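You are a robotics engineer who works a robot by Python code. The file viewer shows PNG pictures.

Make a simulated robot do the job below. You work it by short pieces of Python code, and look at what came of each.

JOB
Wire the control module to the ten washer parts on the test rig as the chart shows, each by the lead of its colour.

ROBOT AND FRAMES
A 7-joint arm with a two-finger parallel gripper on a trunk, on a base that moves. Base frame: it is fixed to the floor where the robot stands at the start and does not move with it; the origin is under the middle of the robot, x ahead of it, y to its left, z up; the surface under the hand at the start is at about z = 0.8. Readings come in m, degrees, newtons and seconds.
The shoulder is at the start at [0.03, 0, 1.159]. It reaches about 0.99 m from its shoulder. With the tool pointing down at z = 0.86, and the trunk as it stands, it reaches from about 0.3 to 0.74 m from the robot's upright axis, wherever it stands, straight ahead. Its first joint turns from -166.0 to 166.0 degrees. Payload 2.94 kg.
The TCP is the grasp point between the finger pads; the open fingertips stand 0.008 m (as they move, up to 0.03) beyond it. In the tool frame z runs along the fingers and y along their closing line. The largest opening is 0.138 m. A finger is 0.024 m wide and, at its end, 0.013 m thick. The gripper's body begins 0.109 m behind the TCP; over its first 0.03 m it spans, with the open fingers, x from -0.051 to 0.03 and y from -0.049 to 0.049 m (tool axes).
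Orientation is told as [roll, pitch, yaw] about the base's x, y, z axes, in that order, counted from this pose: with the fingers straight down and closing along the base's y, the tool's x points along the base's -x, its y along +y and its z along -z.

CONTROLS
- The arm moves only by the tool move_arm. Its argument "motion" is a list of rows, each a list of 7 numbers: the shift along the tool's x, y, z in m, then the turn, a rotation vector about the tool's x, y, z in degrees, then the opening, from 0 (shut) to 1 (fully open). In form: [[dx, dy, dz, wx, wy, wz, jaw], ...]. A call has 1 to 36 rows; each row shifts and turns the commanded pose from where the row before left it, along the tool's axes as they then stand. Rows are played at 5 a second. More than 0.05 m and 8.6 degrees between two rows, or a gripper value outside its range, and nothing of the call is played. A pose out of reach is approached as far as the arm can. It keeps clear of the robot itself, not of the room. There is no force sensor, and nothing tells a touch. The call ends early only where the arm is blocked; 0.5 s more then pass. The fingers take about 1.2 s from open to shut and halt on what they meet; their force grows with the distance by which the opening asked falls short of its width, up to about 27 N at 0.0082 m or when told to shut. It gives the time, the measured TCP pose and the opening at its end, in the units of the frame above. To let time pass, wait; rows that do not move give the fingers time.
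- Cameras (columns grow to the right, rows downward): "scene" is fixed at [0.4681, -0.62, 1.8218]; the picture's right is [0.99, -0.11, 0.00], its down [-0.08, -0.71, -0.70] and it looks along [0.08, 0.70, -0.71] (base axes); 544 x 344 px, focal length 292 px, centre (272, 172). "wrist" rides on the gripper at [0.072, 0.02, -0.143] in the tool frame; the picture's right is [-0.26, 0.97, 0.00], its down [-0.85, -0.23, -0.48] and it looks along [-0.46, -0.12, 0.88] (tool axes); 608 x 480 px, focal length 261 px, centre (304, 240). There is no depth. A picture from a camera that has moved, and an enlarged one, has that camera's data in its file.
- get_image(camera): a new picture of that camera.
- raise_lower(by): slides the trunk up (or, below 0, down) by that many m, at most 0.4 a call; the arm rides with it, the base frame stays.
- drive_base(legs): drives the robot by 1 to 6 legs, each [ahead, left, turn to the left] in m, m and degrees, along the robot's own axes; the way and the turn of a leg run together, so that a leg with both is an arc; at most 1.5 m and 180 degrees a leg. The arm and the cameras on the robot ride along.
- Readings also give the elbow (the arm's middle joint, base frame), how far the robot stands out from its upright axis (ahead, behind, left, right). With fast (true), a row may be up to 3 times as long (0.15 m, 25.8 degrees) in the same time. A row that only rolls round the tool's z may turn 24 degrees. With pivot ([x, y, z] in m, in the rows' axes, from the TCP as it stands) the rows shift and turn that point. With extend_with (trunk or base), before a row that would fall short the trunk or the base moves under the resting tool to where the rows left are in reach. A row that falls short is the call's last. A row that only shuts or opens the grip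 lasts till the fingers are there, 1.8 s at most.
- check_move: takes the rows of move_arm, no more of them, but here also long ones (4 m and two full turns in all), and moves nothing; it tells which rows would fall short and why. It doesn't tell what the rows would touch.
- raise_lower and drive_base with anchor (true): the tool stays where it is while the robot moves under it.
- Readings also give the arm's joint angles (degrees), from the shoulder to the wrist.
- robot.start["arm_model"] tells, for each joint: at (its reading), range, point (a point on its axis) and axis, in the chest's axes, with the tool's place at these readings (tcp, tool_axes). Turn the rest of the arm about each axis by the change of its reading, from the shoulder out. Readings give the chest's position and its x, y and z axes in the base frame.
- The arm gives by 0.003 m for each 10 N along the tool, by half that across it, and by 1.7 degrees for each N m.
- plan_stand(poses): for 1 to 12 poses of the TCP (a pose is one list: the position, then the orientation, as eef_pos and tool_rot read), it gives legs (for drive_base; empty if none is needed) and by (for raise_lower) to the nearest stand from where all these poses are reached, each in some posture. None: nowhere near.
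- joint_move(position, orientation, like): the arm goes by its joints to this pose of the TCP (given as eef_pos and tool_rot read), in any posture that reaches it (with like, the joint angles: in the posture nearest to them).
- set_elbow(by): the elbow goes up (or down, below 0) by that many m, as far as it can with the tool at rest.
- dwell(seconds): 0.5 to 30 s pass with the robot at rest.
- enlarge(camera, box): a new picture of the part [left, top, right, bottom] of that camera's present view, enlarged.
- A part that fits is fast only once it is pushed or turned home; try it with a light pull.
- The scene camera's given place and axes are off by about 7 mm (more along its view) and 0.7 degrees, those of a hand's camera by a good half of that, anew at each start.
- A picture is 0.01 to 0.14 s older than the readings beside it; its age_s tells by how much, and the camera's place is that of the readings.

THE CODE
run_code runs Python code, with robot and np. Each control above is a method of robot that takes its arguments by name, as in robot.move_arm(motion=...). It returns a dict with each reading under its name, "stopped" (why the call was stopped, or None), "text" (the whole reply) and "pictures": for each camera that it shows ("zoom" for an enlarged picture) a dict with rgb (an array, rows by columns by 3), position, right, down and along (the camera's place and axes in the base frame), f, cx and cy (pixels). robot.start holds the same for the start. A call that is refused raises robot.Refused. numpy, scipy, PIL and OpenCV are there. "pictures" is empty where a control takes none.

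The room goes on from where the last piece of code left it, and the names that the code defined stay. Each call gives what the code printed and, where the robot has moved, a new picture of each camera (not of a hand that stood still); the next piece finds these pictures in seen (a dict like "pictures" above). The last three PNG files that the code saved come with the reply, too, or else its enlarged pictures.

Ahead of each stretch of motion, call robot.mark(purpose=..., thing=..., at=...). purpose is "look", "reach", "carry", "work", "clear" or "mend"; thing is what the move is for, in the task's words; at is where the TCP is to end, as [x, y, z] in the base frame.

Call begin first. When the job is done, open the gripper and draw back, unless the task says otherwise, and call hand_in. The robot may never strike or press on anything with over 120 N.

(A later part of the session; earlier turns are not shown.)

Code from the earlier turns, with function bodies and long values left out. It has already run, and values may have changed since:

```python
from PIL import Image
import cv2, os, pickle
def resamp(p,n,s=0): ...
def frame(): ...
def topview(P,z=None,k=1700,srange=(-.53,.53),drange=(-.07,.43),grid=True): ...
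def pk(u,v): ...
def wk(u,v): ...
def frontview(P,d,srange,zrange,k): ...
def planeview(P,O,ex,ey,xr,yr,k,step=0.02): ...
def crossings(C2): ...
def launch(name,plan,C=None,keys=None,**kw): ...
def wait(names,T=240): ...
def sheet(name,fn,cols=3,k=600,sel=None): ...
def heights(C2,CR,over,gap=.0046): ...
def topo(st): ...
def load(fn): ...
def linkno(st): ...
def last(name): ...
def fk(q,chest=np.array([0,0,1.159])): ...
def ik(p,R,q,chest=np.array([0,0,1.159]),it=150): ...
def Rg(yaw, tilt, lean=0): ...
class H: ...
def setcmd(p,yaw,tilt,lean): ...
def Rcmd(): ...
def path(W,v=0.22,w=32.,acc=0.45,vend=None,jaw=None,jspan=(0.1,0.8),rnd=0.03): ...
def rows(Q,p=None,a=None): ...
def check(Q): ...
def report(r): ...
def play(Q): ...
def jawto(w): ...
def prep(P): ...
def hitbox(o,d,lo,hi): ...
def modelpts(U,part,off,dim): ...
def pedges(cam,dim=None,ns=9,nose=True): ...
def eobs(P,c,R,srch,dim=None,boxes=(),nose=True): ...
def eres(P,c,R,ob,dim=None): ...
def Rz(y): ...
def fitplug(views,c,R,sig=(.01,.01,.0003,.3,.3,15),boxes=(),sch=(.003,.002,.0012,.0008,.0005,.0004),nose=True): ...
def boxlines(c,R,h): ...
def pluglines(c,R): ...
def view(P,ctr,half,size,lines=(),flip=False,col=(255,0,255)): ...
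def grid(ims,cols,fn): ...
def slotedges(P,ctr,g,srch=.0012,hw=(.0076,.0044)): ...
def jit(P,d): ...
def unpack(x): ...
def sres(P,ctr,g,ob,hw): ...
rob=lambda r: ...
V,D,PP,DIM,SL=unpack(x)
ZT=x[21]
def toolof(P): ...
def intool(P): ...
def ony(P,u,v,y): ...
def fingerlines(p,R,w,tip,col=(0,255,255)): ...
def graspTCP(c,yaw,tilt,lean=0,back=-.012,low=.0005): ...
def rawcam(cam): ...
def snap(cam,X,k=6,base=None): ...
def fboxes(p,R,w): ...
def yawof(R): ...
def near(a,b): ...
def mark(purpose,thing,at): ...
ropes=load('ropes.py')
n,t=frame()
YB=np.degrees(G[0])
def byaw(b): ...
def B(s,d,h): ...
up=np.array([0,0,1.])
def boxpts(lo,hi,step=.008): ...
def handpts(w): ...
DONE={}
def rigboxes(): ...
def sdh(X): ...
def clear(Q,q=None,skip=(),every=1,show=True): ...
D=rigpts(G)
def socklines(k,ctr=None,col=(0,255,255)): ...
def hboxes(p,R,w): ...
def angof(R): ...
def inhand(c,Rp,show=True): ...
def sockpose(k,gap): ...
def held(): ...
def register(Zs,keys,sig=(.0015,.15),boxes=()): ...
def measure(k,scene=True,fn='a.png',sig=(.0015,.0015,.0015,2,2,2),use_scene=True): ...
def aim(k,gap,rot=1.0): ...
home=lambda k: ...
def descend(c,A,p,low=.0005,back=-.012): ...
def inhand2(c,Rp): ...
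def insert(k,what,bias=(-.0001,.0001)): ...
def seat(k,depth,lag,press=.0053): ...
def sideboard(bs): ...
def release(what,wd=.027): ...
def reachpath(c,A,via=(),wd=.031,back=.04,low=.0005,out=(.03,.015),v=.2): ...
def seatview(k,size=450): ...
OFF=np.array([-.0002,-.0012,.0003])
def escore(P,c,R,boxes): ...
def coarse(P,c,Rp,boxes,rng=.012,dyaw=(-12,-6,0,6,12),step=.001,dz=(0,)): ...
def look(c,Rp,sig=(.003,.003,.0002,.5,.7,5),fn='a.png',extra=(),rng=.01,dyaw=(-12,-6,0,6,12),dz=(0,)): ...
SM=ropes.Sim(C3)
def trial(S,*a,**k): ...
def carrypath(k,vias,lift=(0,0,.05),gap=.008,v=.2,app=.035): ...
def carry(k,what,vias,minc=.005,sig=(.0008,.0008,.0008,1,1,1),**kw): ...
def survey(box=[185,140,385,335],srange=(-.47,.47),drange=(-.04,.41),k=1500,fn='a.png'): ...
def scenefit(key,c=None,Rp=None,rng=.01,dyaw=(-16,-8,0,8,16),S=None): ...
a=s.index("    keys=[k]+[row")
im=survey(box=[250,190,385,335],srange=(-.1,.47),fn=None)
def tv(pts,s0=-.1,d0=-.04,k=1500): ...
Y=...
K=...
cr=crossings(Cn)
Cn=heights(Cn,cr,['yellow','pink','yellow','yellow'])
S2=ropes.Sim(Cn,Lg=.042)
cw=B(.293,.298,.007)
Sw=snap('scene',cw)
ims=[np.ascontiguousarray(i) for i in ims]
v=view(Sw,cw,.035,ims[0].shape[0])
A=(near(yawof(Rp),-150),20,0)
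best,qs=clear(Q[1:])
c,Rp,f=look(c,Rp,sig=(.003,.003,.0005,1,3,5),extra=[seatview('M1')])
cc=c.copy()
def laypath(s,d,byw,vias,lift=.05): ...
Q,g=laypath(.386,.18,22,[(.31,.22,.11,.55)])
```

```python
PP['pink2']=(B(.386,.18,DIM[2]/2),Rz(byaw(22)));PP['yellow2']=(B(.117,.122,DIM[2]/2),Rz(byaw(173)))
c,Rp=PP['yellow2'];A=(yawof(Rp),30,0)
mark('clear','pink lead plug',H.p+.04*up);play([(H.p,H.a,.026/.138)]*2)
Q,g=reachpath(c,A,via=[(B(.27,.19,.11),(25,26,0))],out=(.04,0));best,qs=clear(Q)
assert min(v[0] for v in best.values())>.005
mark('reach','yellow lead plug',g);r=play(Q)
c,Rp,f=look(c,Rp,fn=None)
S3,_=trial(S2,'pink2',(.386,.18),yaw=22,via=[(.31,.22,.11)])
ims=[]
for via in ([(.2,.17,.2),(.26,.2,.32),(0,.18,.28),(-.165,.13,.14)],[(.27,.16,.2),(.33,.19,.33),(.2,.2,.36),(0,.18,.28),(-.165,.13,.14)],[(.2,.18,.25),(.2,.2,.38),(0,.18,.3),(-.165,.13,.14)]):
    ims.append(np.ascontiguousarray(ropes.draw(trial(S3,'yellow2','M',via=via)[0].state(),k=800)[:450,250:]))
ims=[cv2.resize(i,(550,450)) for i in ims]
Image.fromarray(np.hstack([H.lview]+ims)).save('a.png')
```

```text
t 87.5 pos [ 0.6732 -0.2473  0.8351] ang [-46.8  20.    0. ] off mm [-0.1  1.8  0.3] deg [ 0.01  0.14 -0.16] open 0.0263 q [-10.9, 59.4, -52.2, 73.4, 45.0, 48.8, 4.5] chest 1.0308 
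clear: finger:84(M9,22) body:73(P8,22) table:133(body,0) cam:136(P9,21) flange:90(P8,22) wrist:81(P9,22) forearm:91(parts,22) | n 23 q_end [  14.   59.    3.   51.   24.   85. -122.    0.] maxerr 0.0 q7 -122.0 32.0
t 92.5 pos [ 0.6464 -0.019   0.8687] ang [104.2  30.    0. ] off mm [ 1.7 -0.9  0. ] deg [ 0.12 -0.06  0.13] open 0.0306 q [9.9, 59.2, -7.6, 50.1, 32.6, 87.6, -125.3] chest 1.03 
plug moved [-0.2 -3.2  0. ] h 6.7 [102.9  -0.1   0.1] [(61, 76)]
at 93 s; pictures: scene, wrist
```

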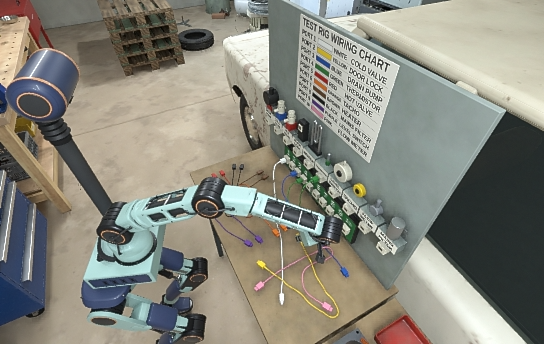

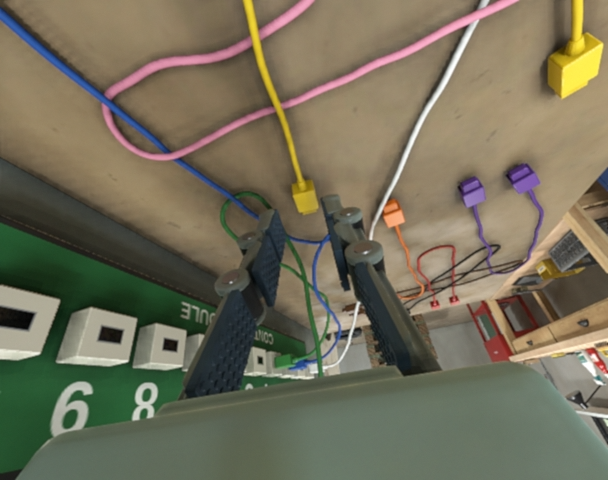

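View /workdir/runs/start0/a.png

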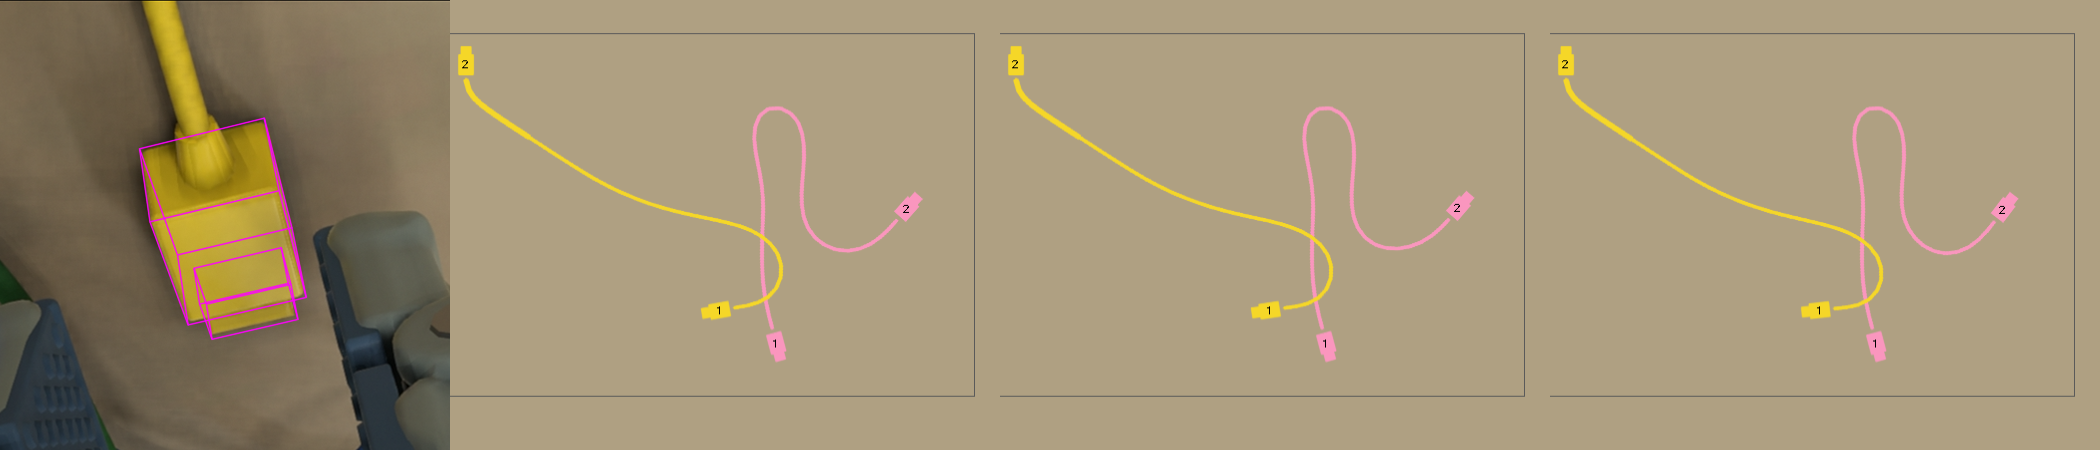

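```python
r=descend(c,(yawof(Rp),30,0),H.lp);inhand2(c,Rp)
vi=[(.235,.17,.19),(.29,.2,.33),(.16,.2,.355),(0,.18,.28),(-.165,.13,.145)]
SM.move('yellow2','M',via=vi)
vv=[v+(u,) for v,u in zip(vi,(.55,.9,1,1,1))]
Q,p1=carrypath('M2',vv,lift=(.01,.005,.04),v=.24);print(check(Q))
e,ea=carry('M2','yellow lead plug to port 2',vv,lift=(.01,.005,.04),v=.24)
```

```text
t 94.5 pos [ 0.6395 -0.0033  0.8349] ang [102.9  30.    0. ] off mm [2.3 0.  0.2] deg [0.19 0.04 0.07] open 0.0178 q [7.7, 58.8, -9.2, 56.7, 35.0, 81.8, -126.9] chest 1.0302 
in hand [-1.1  0.2 30.5] prior [-1.4  0.4 30.6] yaw,tilt,lean [-0.5 30.4 -0.1] [(19, 73)]
every row is in reach
clear: finger:16(plugM1,26) body:48(valves,26) table:113(cam,0) cam:136(valves,26) flange:88(valves,26) wrist:82(P9,0) forearm:88(P9,0) | n 27 q_end [-30.  29.   1.  94. -11.  28.  18.   0.] maxerr 0.0 q7 -123.0 21.0
t 100.4 pos [0.6058 0.3098 0.9318] ang [20.7 30.4 -0.1] off mm [2.2 0.7 0.1] deg [-0.11  0.12  0.28] open 0.0178 q [-34.0, 29.5, -5.0, 93.0, -5.0, 27.9, 13.1] chest 1.0295 
wrist reg [ 0.38 -0.74  0.14 -0.02 -0.1   0.02] {'M2': 5, 'M5': 24, 'M6': 24, 'M7': 24, 'M8': 24}
scene reg [ 0.05  0.02 -0.02] {'M2': 12, 'P3': 13, 'P4': 14}
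nose: right 0.28 up -0.84 gap 6.05 mm; yaw,pitch,roll [ 0.2 -0.1 -0.3] [(24, 73), (16, 77)] hand [-1.   0.  31.5] moved [ 0.2 -0.2  0.9] [-0.5 30.2  0.1] off [ 1.4 -0.8  0.3]
at 100 s; pictures: scene, wrist, a.png
```

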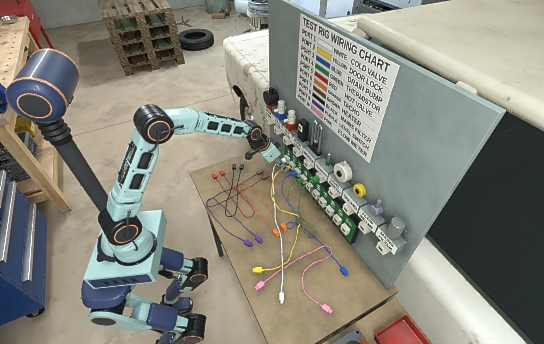

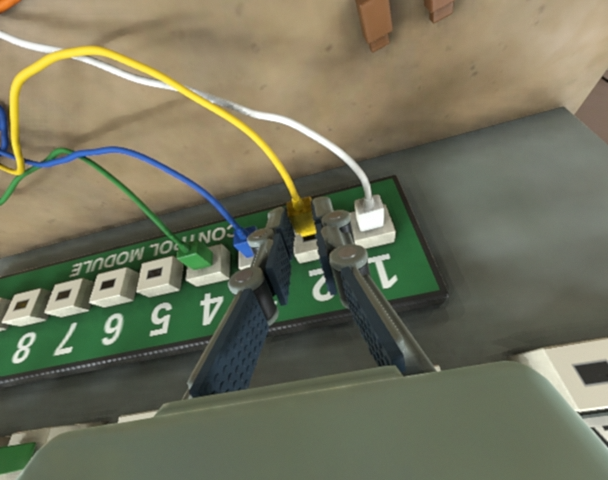

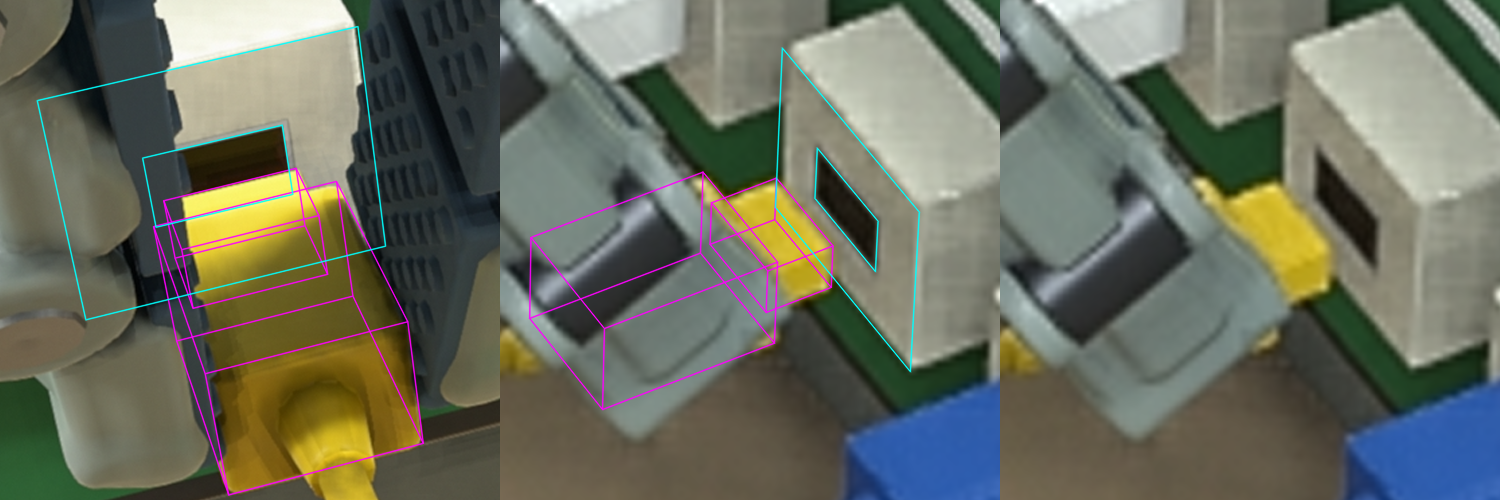

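```python
d=insert('M2','yellow lead plug into port 2',bias=(0,.0001));os.remove('b.png')
a=np.array(Image.open('a.png'))[:,:500]
im=survey(box=[240,160,385,335],srange=(-.2,.47),fn=None)
Image.fromarray(np.hstack([im,cv2.resize(a,(im.shape[0],im.shape[0]))])).save('a.png')
```

```text
t 101.8 pos [0.6165 0.3142 0.9328] ang [20.6 30.3  0.1] off mm [-0.8 -2.1  0. ] deg [-0.09  0.49 -0.01] open 0.0178 q [-33.4, 30.8, -4.6, 90.7, -4.5, 29.1, 12.8] chest 1.0289 
wrist reg [-0.18 -0.37 -0.87 -0.   -0.09 -0.04] {'M5': 24, 'M6': 24, 'M7': 24, 'M8': 24}
nose: right 0.41 up -0.27 gap -1.78 mm; yaw,pitch,roll [ 0.  -0.  -0.1] [(26, 73)] hand [-0.9  0.1 31.4] moved [ 0.1  0.1 -0.1] [-0.7 29.9  0.3] off [-1.7 -2.5  0. ]
  lag 3.5
Traceback (most recent call last):
  File "code68", line 2, in <module>
    d=insert('M2','yellow lead plug into port 2',bias=(0,.0001));os.remove('b.png')
RuntimeError: did not enter
at 102 s; pictures: scene, wrist, b.png
```

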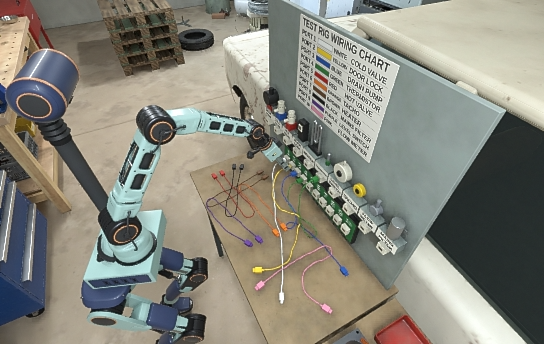

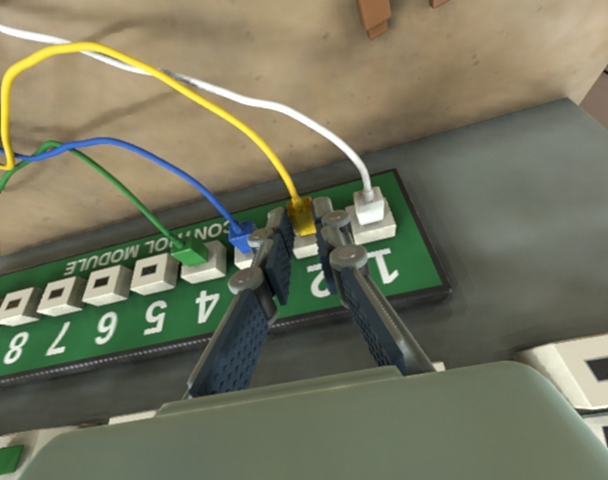

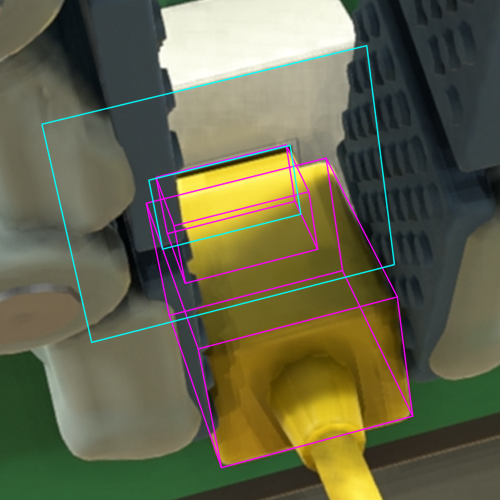

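```python
e,ea=measure('M2',sig=(.0005,.0005,.0005,.8,.8,.8))
grid([view(H.views[0],D['M2']+.003*t,.009,600,socklines('M2')[:4],flip=True),view(H.views[1],D['M2'],.014,600)],2,'a.png')
```

```text
wrist reg [-0.19 -0.37 -0.87 -0.   -0.1  -0.04] {'M5': 24, 'M6': 24, 'M7': 24, 'M8': 24}
scene reg [ 0.03 -0.01 -0.  ] {'P3': 13, 'P4': 14}
nose: right 0.30 up -0.05 gap -1.44 mm; yaw,pitch,roll [ 0.1 -0.  -0.1] [(29, 73), (8, 77)] hand [-0.7  0.1 31. ] moved [ 0.2  0.1 -0.4] [-0.8 29.9  0.3] off [-1.7 -2.5  0. ]
at 102 s; pictures: a.png
```

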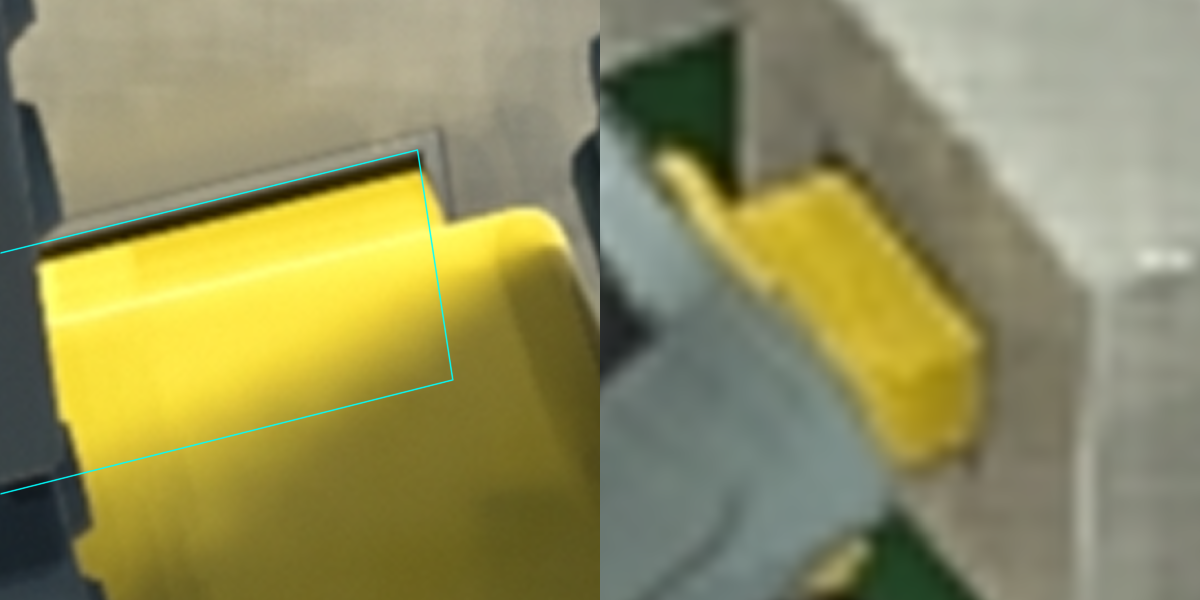

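```python
H.off0=np.array([.0014,-.0008,.0003])
p=H.p-.0007*t
r=play([(p,H.a,0),(p+.001*n,H.a,0),(p+.002*n,H.a,0)])
e,ea=measure('M2',sig=(.0005,.0005,.0005,.8,.8,.8),scene=False);lag=(H.off0-(H.tool[0]-H.p))@n;print(lag)
if e@n>.003: seat('M2',e@n,lag)
```

```text
t 102.6 pos [0.6181 0.3156 0.9328] ang [20.6 30.3  0.1] off mm [-1.6 -1.2  0.3] deg [-0.21  0.55 -0.06] open 0.0178 q [-33.5, 31.0, -4.7, 90.2, -4.5, 29.5, 12.9] chest 1.0289 
wrist reg [-0.03 -0.46 -0.18 -0.01 -0.09  0.  ] {'M5': 24, 'M6': 24, 'M7': 24, 'M8': 24}
nose: right 0.18 up -0.53 gap -3.30 mm; yaw,pitch,roll [-0.2  0.7 -0.3] [(29, 73)] hand [-0.6  0.1 31. ] moved [ 0.2 -0.  -0. ] [-0.6 30.5  0.3] off [-1.5 -2.8 -0.1]
0.0034445349364961328
t 104.1 pos [0.6192 0.316  0.9328] ang [20.6 30.3  0.1] off mm [ 0.8  0.5 -0.1] deg [-0.03  0.08  0.04] open 0.0178 q [-33.4, 31.4, -4.6, 89.7, -4.6, 29.1, 12.8] chest 1.0292 
wrist reg [ 0.4   0.87 -0.92 -0.05 -0.07  0.04] {'M5': 24, 'M6': 24, 'M7': 24}
scene reg [ 0.02 -0.    0.01] {'P3': 13, 'P4': 14}
nose: right -0.15 up -0.23 gap -8.60 mm; yaw,pitch,roll [-0.1  0.3 -0.2] [(25, 73)] hand [-0.4  0.1 31. ] moved [ 0.1  0.  -0. ] [-0.5 30.6  0.3] off [ 2.2 -1.1 -0.1]
  pull lag -0.6
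at 104 s; pictures: scene, wrist, a.png
```

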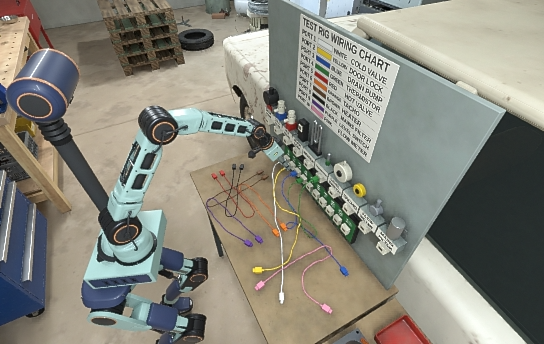

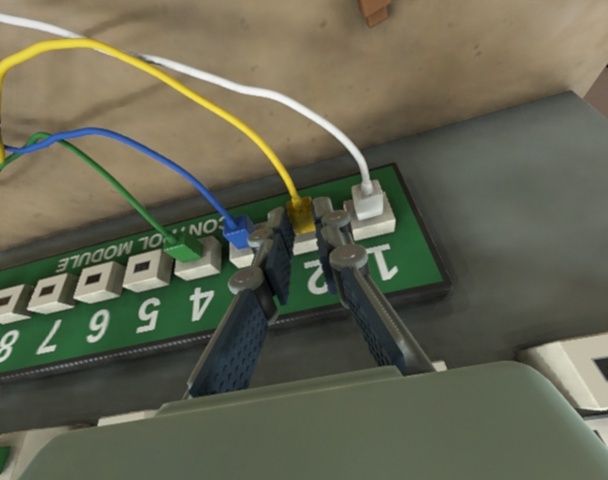

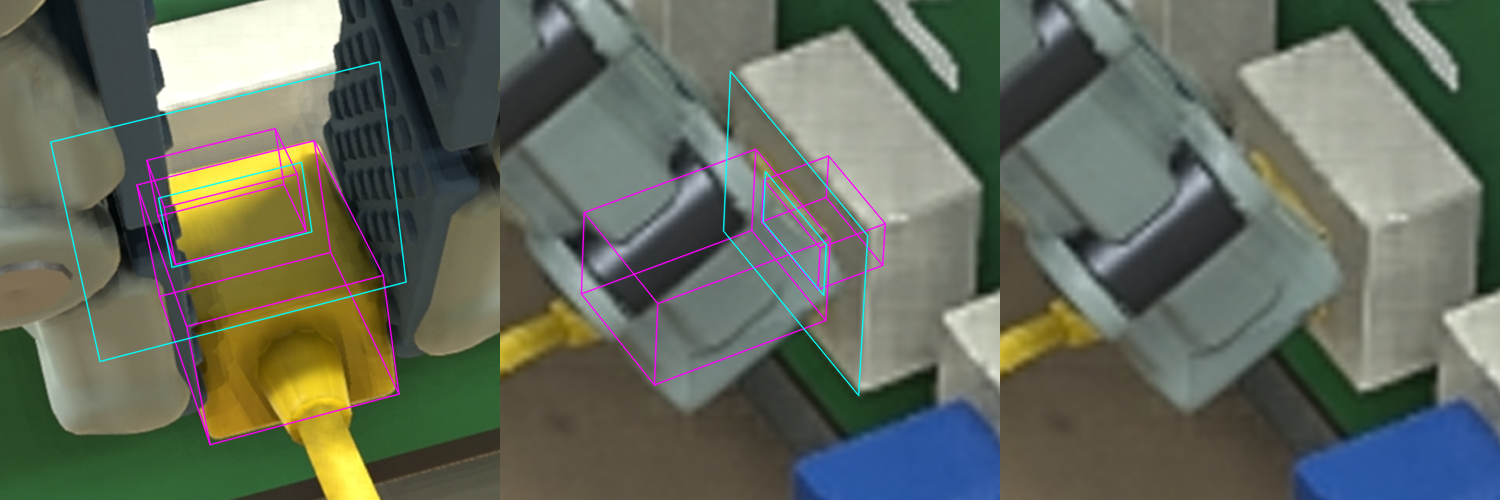

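```python
p0=H.p.copy()
r=play([(p0+u*n+.0002*up,H.a,0) for u in (.003,.006,.0083,.0083,.004,.0002)])
e,ea=measure('M2',sig=(.0005,.0005,.0005,.8,.8,.8),use_scene=False);print((H.off0-(H.tool[0]-H.p))@n)
```

```text
t 105.5 pos [0.6194 0.3161 0.933 ] ang [20.6 30.3  0.1] off mm [ 0.7  0.4 -0.2] deg [0.01 0.21 0.19] open 0.0178 q [-33.2, 31.5, -4.5, 89.4, -4.5, 29.4, 12.6] chest 1.0292 
wrist reg [ 0.22 -0.26 -0.57  0.   -0.06 -0.04] {'M5': 24, 'M6': 24, 'M7': 24}
scene reg [ 0.02 -0.01  0.01] {'P3': 13, 'P4': 14}
nose: right -0.43 up -0.10 gap -8.13 mm; yaw,pitch,roll [-0.1  0.7 -0.1] [(22, 73)] hand [-0.4  0.1 30.9] moved [ 0.  -0.  -0.1] [-0.4 30.8  0.3] off [ 1.6 -1.1  0.1]
-0.00010865128788137132
at 106 s; pictures: scene, wrist, a.png
```

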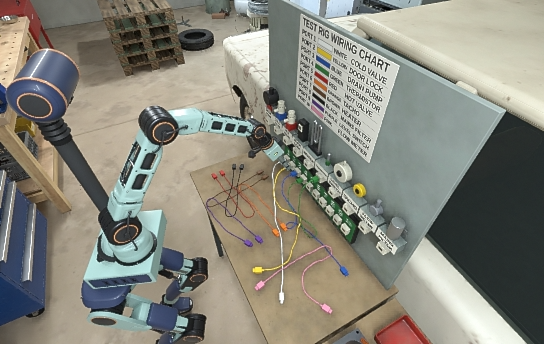

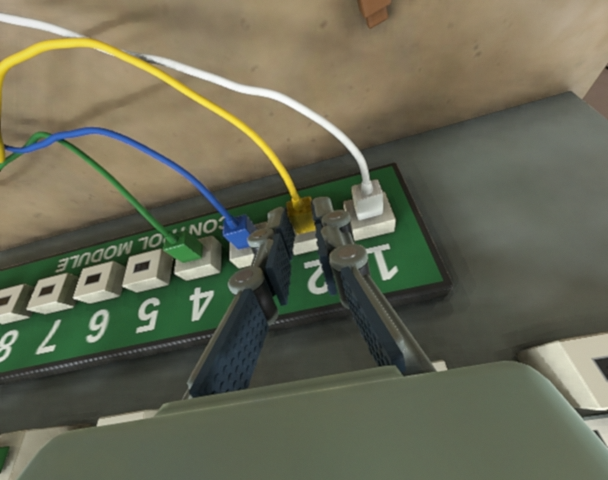

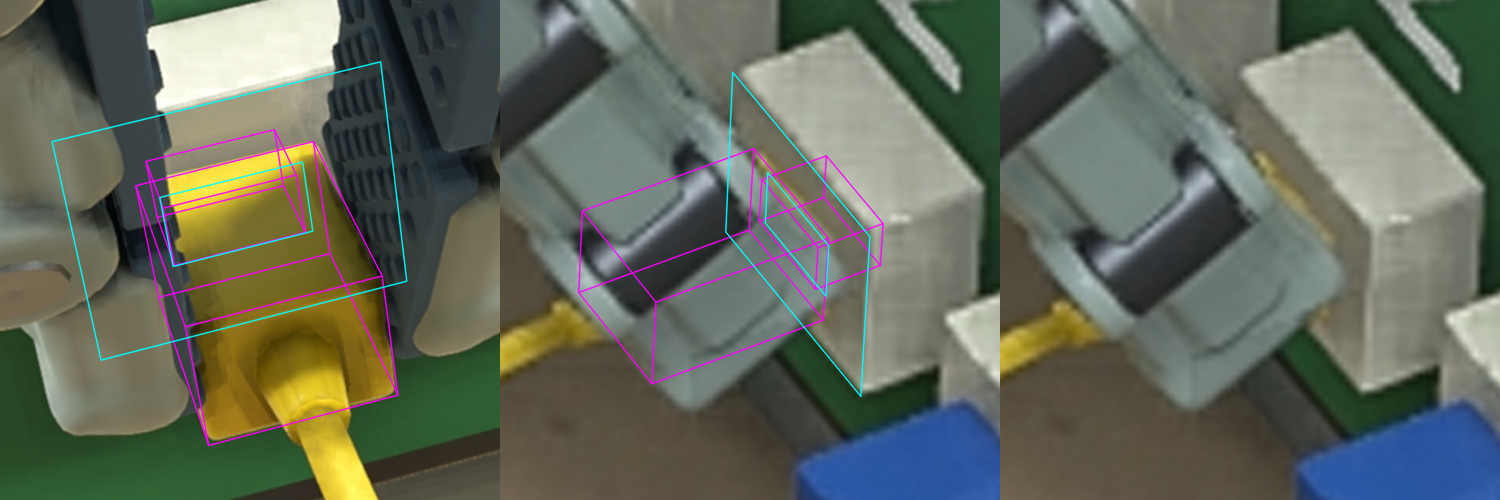

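```python
DONE['M2']='yellow'
s=open('lib9.py').read().replace('press=.0053','press=.0066').replace('e@n<.0018','e@n<.001').replace("for u in (.0035,press+.0011)","for u in (.004,press+.0011)").replace("bias=(-.0001,.0001)","bias=(-.0003,.0002)");exec(s);open('lib9.py','w').write(s)
im=survey(box=[240,160,385,335],srange=(-.2,.47))
```

```text
at 106 s; pictures: a.png
```

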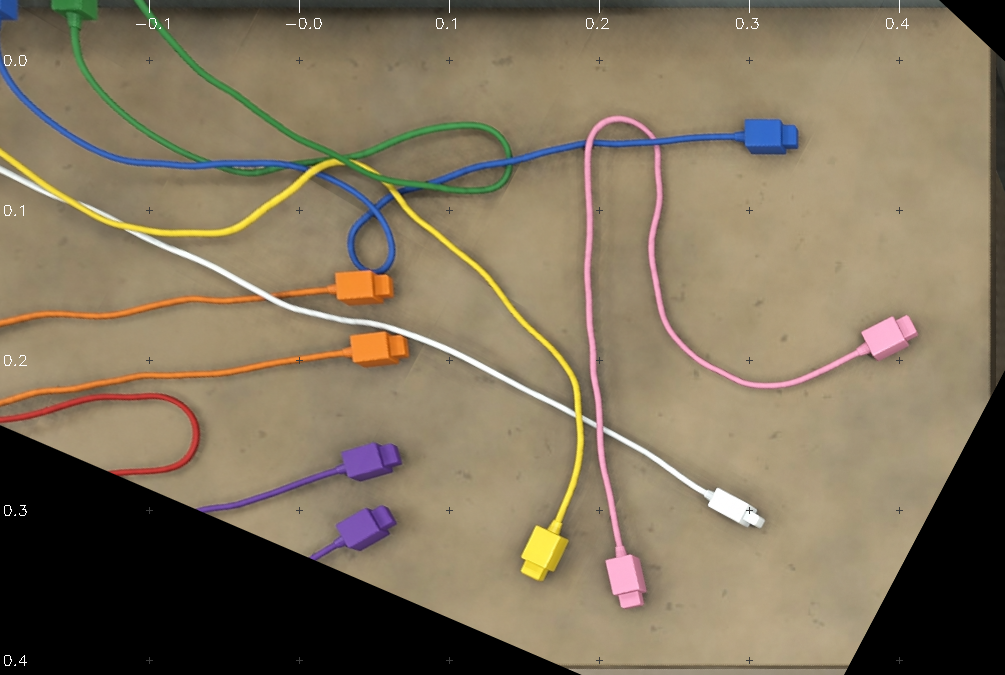

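```python
v=scenefit('yellow1',B(.163,.325,DIM[2]/2),Rz(byaw(-113)));v2=scenefit('pink1')
c,Rp=PP['yellow1'];A=(near(yawof(Rp),-180),25,0)
Q,g=reachpath(c,A,via=[(B(-.06,.22,.2),(-35,28,0))],v=.22);best,qs=clear(Q[1:]);print(check(Q))
Q2,g=reachpath(c,(A[0]+360,25,0),via=[(B(-.06,.22,.2),(70,28,0))],v=.22);best,qs=clear(Q2[1:]);print(check(Q2))
```

```text
yellow1 sd [0.165 0.326] yaw 245 moved [-0.3 -2.1 -0. ] [(95, 95)]
pink1 sd [0.219 0.345] yaw -78 moved [ 1.7  3.3 -0. ] [(89, 100)]
clear: finger:21(bootM2,0) body:51(valves,0) table:154(cam,28) cam:63(bootP6,19) flange:100(valves,0) wrist:102(parts,21) forearm:102(parts,21) | n 29 q_end [  4.  44. -11.  77.   4.  84. 169.   0.] maxerr 0.0 q7 17.0 169.0
every row is in reach
clear: finger:21(bootM2,0) body:51(valves,0) table:154(cam,22) cam:134(P9,20) flange:99(valves,0) wrist:107(valves,0) forearm:123(valves,0) | n 23 q_end [  26.   46.   25.   77.  -18.   86. -172.   15.] maxerr 18.5 q7 -172.0 15.0
every row is in reach
at 106 s; pictures: scene, wrist, 522_zoom.png, 523_zoom.png
```

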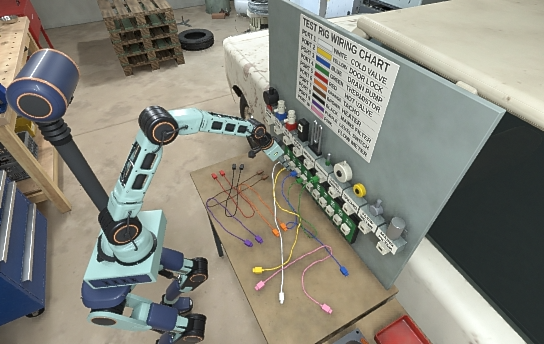

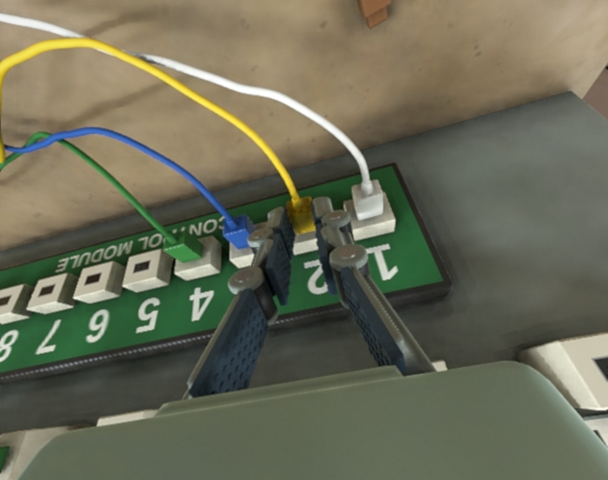

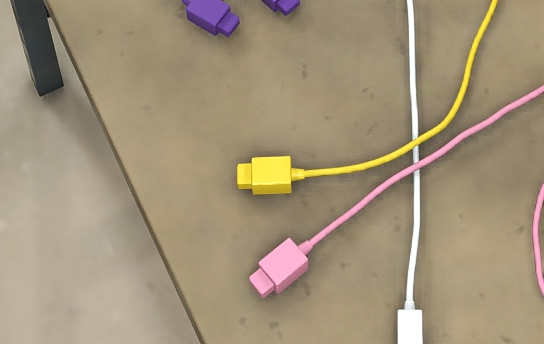

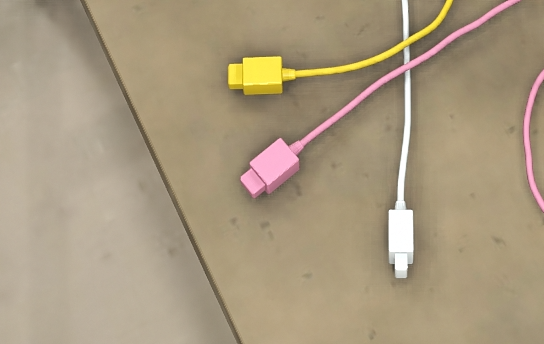

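```python
A=(A[0]+360,25,0)
tx=check(Q2+[(g,np.array(A),.22)]);print(tx)
if 'every row' not in tx: A=(A[0]-360,25,0)
release('yellow lead plug in port 2')
Q,g=reachpath(c,A,via=[(B(-.06,.22,.2),(70 if A[0]>0 else -35,28,0))],v=.22)
mark('reach','yellow lead, second plug',g);r=play(Q)
c,Rp,f=look(c,Rp,fn=None)
def seatfit(k,show=False):
    n,t=frame();S=snap('scene',D[k]);c,R,inl=fitplug([S],D[k]-n*DIM[0]/2,Rz(YB),sig=(.0015,.0015,.0002,1,1,1),nose=False,sch=(.0015,.001,.0008,.0006))
    e=c+R[:,0]*DIM[0]/2-D[k];print(k,DONE.get(k),'right %.2f up %.2f out %.2f'%(e@t*1e3,e[2]*1e3,-e@n*1e3),inl)
    return view(S,D[k]-.01*n,.028,450,pluglines(c,R)[:12] if show else ())
vs=[seatfit(k) for k in DONE]
grid([H.lview,vs[-1]],2,'a.png')
```

```text
every row is in reach
t 106.3 pos [0.6202 0.3164 0.933 ] ang [20.6 30.3  0.1] off mm [ 2.6  0.5 -0.1] deg [0.01 0.21 0.19] open 0.0267 q [-33.1, 31.7, -4.4, 89.2, -4.5, 29.5, 12.5] chest 1.0292 
t 111.6 pos [ 0.4951 -0.1041  0.8705] ang [176.1  25.    0. ] off mm [1.2 0.  0.7] deg [-0.01 -0.1   0.13] open 0.0309 q [29.8, 47.3, 31.2, 77.3, -21.7, 87.1, -172.2] chest 1.0293 
plug moved [1.  1.6 0.1] h 6.8 [175.9  -0.2   0.2] [(61, 77)]
M4 green right 0.27 up 0.05 out -0.10 [(59, 60)]
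P6 green right 0.21 up 0.03 out -0.17 [(57, 60)]
M3 blue right -0.07 up 0.01 out -0.13 [(55, 59)]
M1 white right -0.02 up -0.03 out 0.18 [(58, 58)]
M2 yellow right 0.27 up 0.05 out 0.57 [(56, 58)]
at 112 s; pictures: scene, wrist, a.png
```

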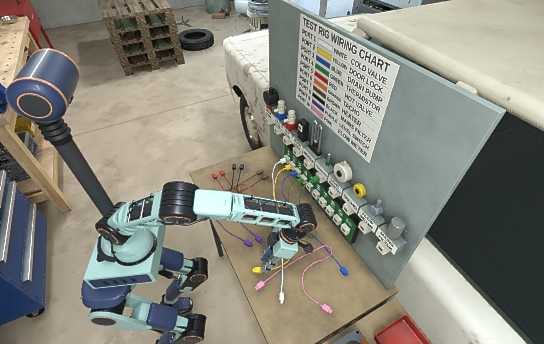

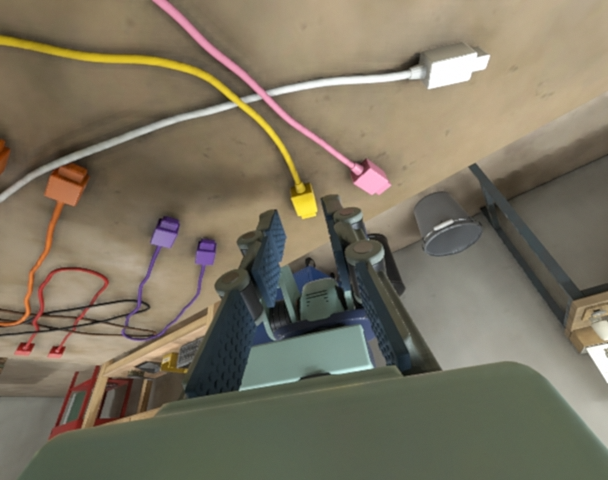

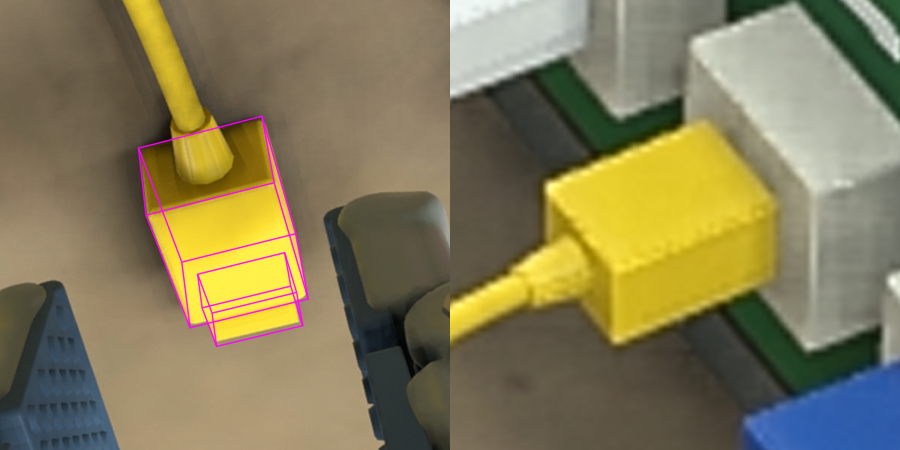

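```python
r=descend(c,(near(yawof(Rp),176),25,0),H.lp);inhand2(c,Rp)
vi=[(.1,.29,.2),(-.04,.19,.32),(-.12,.11,.27)]
SM.move('yellow1','P',via=vi)
e,ea=carry('P4','yellow lead plug to DOOR LOCK',[v+(u,) for v,u in zip(vi,(.35,.75,1))],v=.22)
```

```text
t 113.7 pos [ 0.4777 -0.1032  0.8343] ang [175.9  25.    0. ] off mm [ 1.5 -0.3  0.3] deg [-0.  -0.  -0.2] open 0.018 q [33.3, 49.0, 34.8, 83.2, -25.2, 81.9, -168.8] chest 1.0293 
in hand [-1.5 -0.1 29.4] prior [-1.5  0.4 29.4] yaw,tilt,lean [ 0.1 24.4 -0.4] [(23, 76)]
clear: finger:34(labels,25) body:47(valves,25) table:126(cam,0) cam:131(valves,25) flange:96(parts,25) wrist:107(parts,25) forearm:130(parts,25) | n 26 q_end [-26.  25.   0.  78.  -3.  53.   5.   0.] maxerr 13.7 q7 -172.0 6.0
Traceback (most recent call last):
  File "code75", line 5, in <module>
    e,ea=carry('P4','yellow lead plug to DOOR LOCK',[v+(u,) for v,u in zip(vi,(.35,.75,1))],v=.22)
         ~~~~~^^^^^^^^^^^^^^^^^^^^^^^^^^^^^^^^^^^^^^^^^^^^^^^^^^^^^^^^^^^^^^^^^^^^^^^^^^^^^^^^^^^^
AssertionError
at 114 s; pictures: scene, wrist, 540_zoom.png
```

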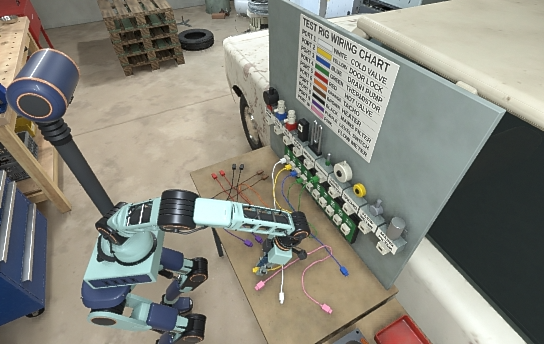

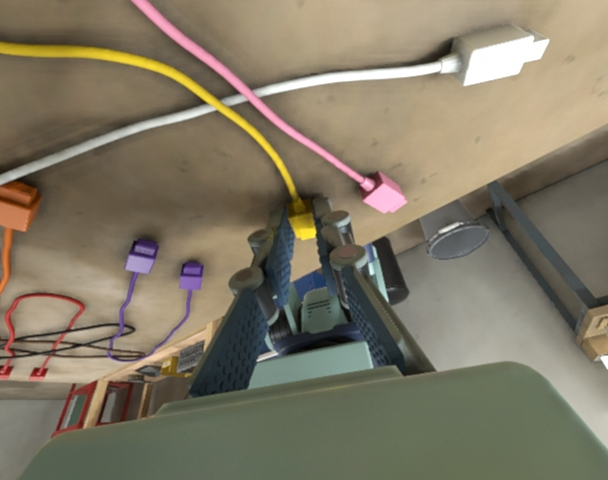

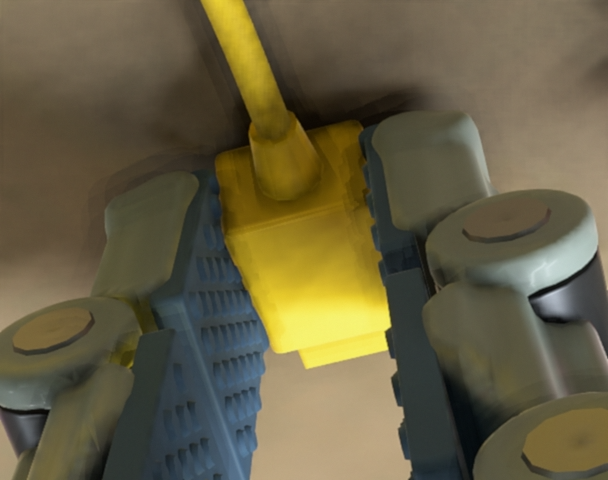

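```python
def carry(k,what,vias,minc=.005,sig=(.0008,.0008,.0008,1,1,1),**kw):
    Q,p1=carrypath(k,vias,**kw);best,qs=clear(Q,skip=(k,))
    assert min(v[0] for v in best.values())>minc
    if qs[:,7].max()>2:
        tx=check(Q);assert 'every row' in tx,tx
    mark('carry',what,p1);play(Q);return measure(k,sig=sig)
e,ea=carry('P4','yellow lead plug to DOOR LOCK',[v+(u,) for v,u in zip(vi,(.35,.75,1))],v=.22)
```

```text
clear: finger:34(labels,25) body:47(valves,25) table:126(cam,0) cam:131(valves,25) flange:96(parts,25) wrist:107(parts,25) forearm:130(parts,25) | n 26 q_end [-26.  25.   0.  78.  -3.  53.   5.   0.] maxerr 13.7 q7 -172.0 6.0
t 119.4 pos [0.6144 0.2683 1.052 ] ang [21.4 24.4 -0.4] off mm [0.2 0.6 0.7] deg [ 0.02 -0.15 -0.06] open 0.0185 q [-5.0, 27.3, 30.5, 77.8, -21.4, 55.1, 17.1] chest 1.0296 
wrist reg [ 0.23 -0.11 -0.63  0.02  0.01 -0.04] {'P4': 6, 'P3': 24, 'P5': 13, 'M5': 24, 'P2': 24}
scene reg [ 0.06  0.04 -0.03] {'P4': 14, 'P5': 15}
nose: right -0.19 up -0.03 gap 7.58 mm; yaw,pitch,roll [ 0.4 -0.8 -0.3] [(30, 76), (7, 76)] hand [-1.7 -0.1 29.3] moved [-0.2 -0.  -0.1] [-0.4 23.7 -0.2] off [-0.  -1.  -0.2]
at 120 s; pictures: scene, wrist, a.png
```

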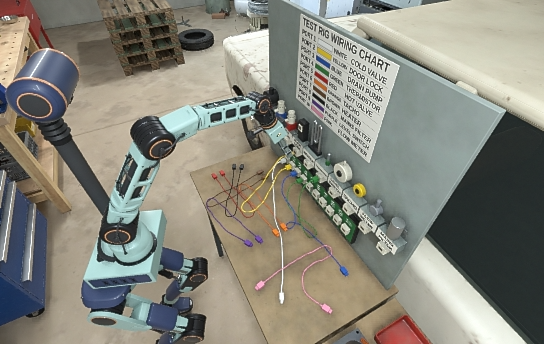

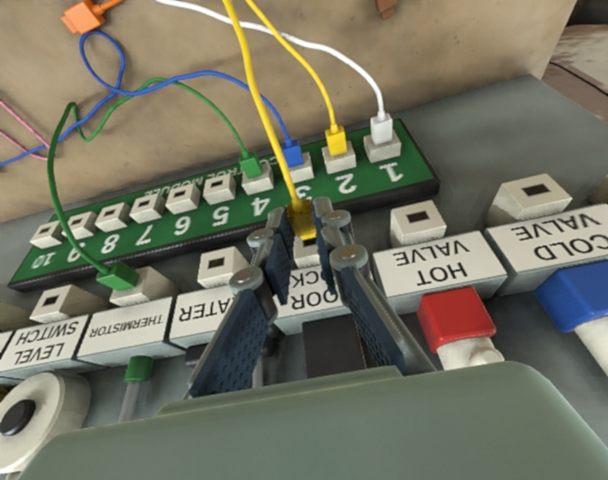

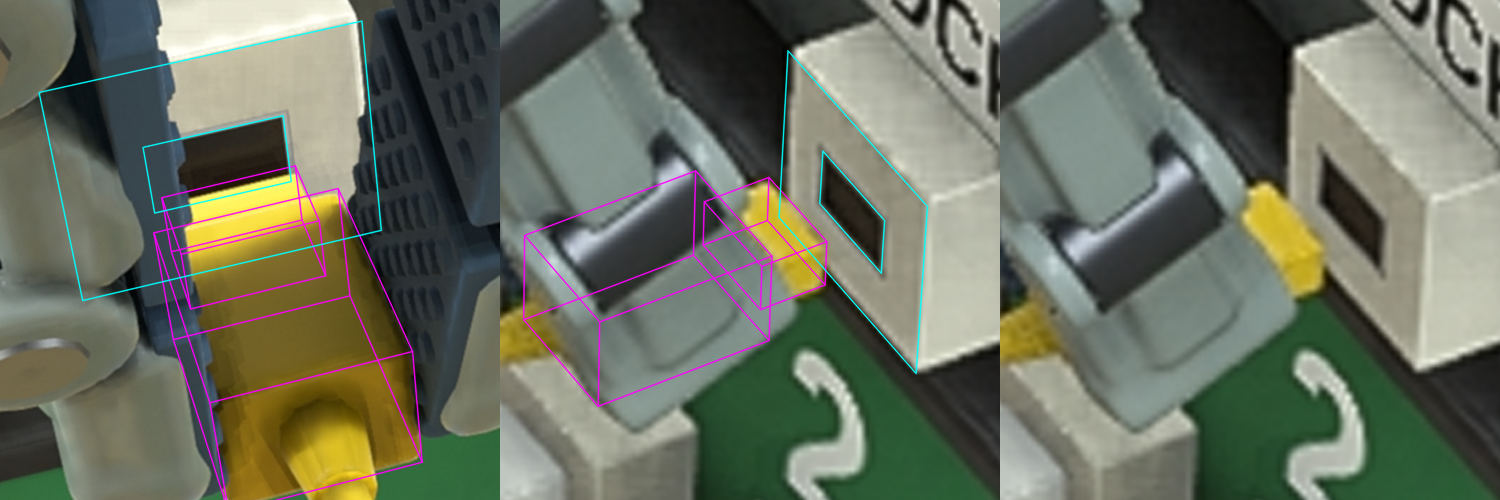

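```python
def finish(k,col,what,box=[185,140,385,335],srange=(-.47,.47),kk=1300,**kw):
    d=insert(k,what,**kw);os.remove('b.png');DONE[k]=col
    a=np.array(Image.open('a.png'))
    if box is None: Image.fromarray(a[:,:1000]).save('a.png');return
    im=survey(box=box,srange=srange,fn=None,k=kk);h=im.shape[0]//2
    side=np.vstack([cv2.resize(a[:,:500],(h,h),interpolation=cv2.INTER_AREA),cv2.resize(a[:,1000:],(h,im.shape[0]-h),interpolation=cv2.INTER_AREA)])
    Image.fromarray(np.hstack([im,side])).save('a.png')
finish('P4','yellow','yellow lead plug into DOOR LOCK',bias=(-.0003,.0004))
```

```text
t 121.6 pos [0.6267 0.2733 1.0528] ang [21.1 23.8 -0.2] off mm [-2.2 -0.5 -0.6] deg [-0.04  0.2   0.16] open 0.0177 q [-6.1, 29.9, 30.1, 73.4, -21.6, 57.8, 16.5] chest 1.0296 
wrist reg [ 0.95 -1.08 -1.17 -0.01 -0.1  -0.06] {'P3': 24, 'P5': 24, 'M5': 24, 'P2': 24}
nose: right -0.03 up 0.52 gap -2.57 mm; yaw,pitch,roll [ 0.5 -0.1 -0.1] [(31, 76)] hand [-1.7 -0.1 29.2] moved [ 0. -0. -0.] [-0.5 23.5 -0.1] off [-2.4 -2.4 -0.1]
  lag 2.8
t 123.8 pos [0.6292 0.2743 1.0528] ang [21.1 23.8 -0.2] off mm [ 1.4  1.5 -0.6] deg [ 0.11 -0.17  0.26] open 0.0177 q [-6.3, 30.5, 30.0, 72.6, -21.7, 57.5, 16.3] chest 1.0296 
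wrist reg [ 0.04 -0.63 -0.23 -0.07 -0.11  0.06] {'P3': 24, 'P5': 24, 'M5': 24, 'P2': 24}
scene reg [-0.04  0.   -0.02] {'P5': 16}
nose: right -0.23 up 0.54 gap -8.90 mm; yaw,pitch,roll [ 0.4 -0.7 -0. ] [(25, 76)] hand [-1.6 -0.  29.2] moved [ 0.  0. -0.] [-0.4 23.4 -0.2] off [ 0.9 -1.  -0.3]
  pull lag -0.8
at 124 s; pictures: scene, wrist, a.png
```

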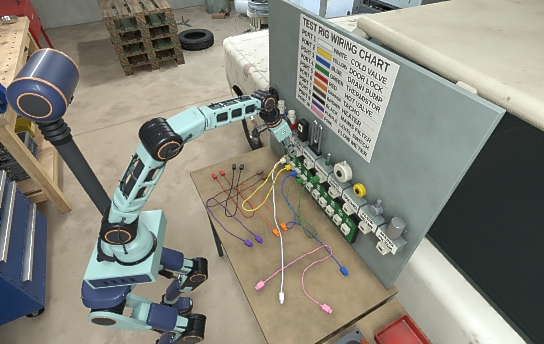

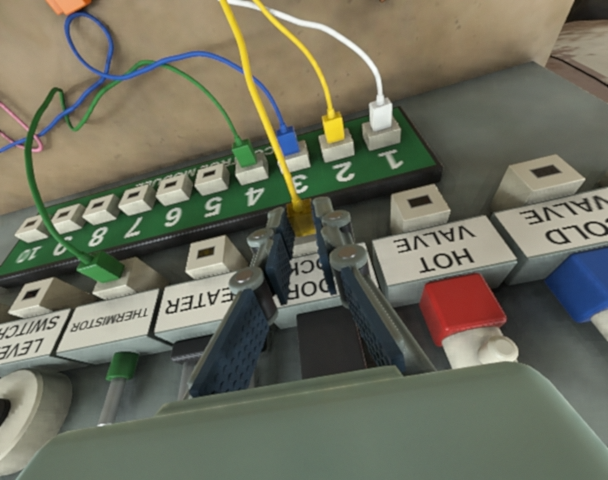

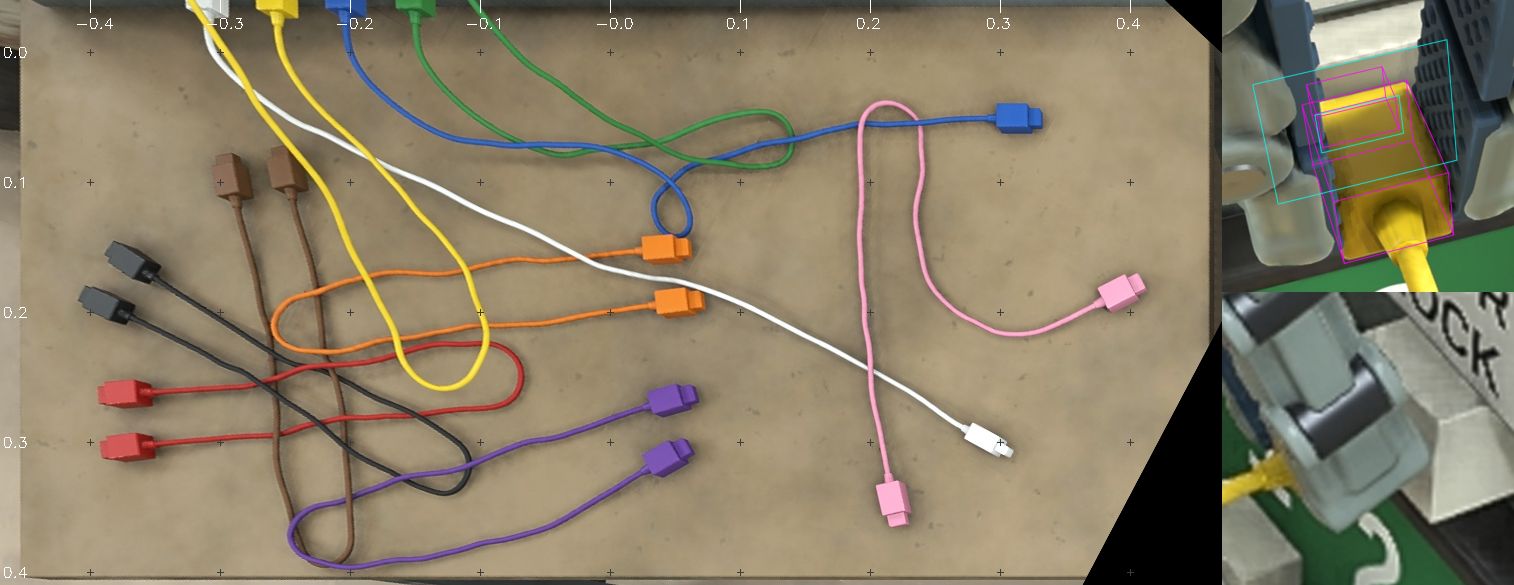

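```python
v=scenefit('pink1');v=scenefit('blue2',B(.312,.051,DIM[2]/2),Rz(byaw(0)))
DONE['M10']='x';c,Rp=PP['blue2']
for th,ln in ((22,7),(22,5),(25,7),(25,5)):
    print(th,ln,end=' ');clear([(graspTCP(c,yawof(Rp),th,ln),(yawof(Rp),th,ln),.03/.138)],q=[0,60,0,50,-30,60,80])
del DONE['M10']
c,Rp=PP['pink1'];A=(near(yawof(Rp),-150),28,0)
release('yellow lead plug in DOOR LOCK')
Q,g=reachpath(c,A,via=[(B(-.02,.22,.27),(-35,26,0))],v=.22,out=(.035,.01));best,qs=clear(Q[1:])
assert min(v[0] for v in best.values())>.005
mark('reach','pink lead plug',g);r=play(Q)
c,Rp,f=look(c,Rp,extra=[seatfit('P4')])
```

```text
pink1 sd [0.219 0.344] yaw -78 moved [ 0.2  0.2 -0. ] [(88, 101)]
blue2 sd [0.311 0.053] yaw 1 moved [-1.8 -0.   0. ] [(85, 100)]
22 7 clear: finger:28(plugM10,0) body:16(plugM10,0) table:115(body,0) cam:34(M9,0) flange:31(P8,0) wrist:21(P8,0) forearm:35(P8,0) | n 1 q_end [  4.  61.   1.  50. -21.  55.  75.   0.] maxerr 0.0 q7 75.0 75.0
22 5 clear: finger:26(M10,0) body:15(plugM10,0) table:118(body,0) cam:29(M9,0) flange:24(P8,0) wrist:13(P8,0) forearm:28(parts,0) | n 1 q_end [  4.  63.   1.  46. -21.  59.  74.   0.] maxerr 0.0 q7 74.0 74.0
25 7 clear: finger:21(plugM10,0) body:11(plugM10,0) table:112(body,0) cam:31(M9,0) flange:31(P8,0) wrist:20(P8,0) forearm:33(P8,0) | n 1 q_end [  3.  60.   0.  53. -25.  53.  79.   0.] maxerr 0.0 q7 79.0 79.0
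25 5 clear: finger:21(plugM10,0) body:10(plugM10,0) table:114(body,0) cam:27(M9,0) flange:24(P8,0) wrist:12(P8,0) forearm:25(P8,0) | n 1 q_end [  3.  62.   0.  49. -25.  57.  78.   0.] maxerr 0.0 q7 78.0 78.0
t 125.3 pos [0.6299 0.2745 1.0528] ang [21.1 23.8 -0.2] off mm [ 1.3 -1.6 -0.1] deg [ 0.19 -0.14 -0.2 ] open 0.0273 q [-6.6, 30.6, 29.7, 72.2, -21.8, 57.8, 16.9] chest 1.0296 
clear: finger:24(plugP4,0) body:55(valves,0) table:145(cam,23) cam:90(bootP6,18) flange:106(parts,0) wrist:119(parts,20) forearm:119(parts,20) | n 24 q_end [  3.  42.  -6.  82. -15.  78. 144.   0.] maxerr 0.0 q7 7.0 144.0
t 130.8 pos [ 0.4955 -0.1398  0.8695] ang [-146.5   28.     0. ] off mm [ 0.7 -1.5  0.5] deg [0.07 0.05 0.1 ] open 0.0304 q [5.2, 42.1, -2.9, 81.3, -16.3, 78.9, 145.1] chest 1.0288 
P4 yellow right -0.11 up 0.00 out 0.10 [(54, 58)]
plug moved [0.6 1.2 0. ] h 6.8 [-145.9   -0.2   -0.1] [(68, 76)]
at 131 s; pictures: scene, wrist, a.png
```

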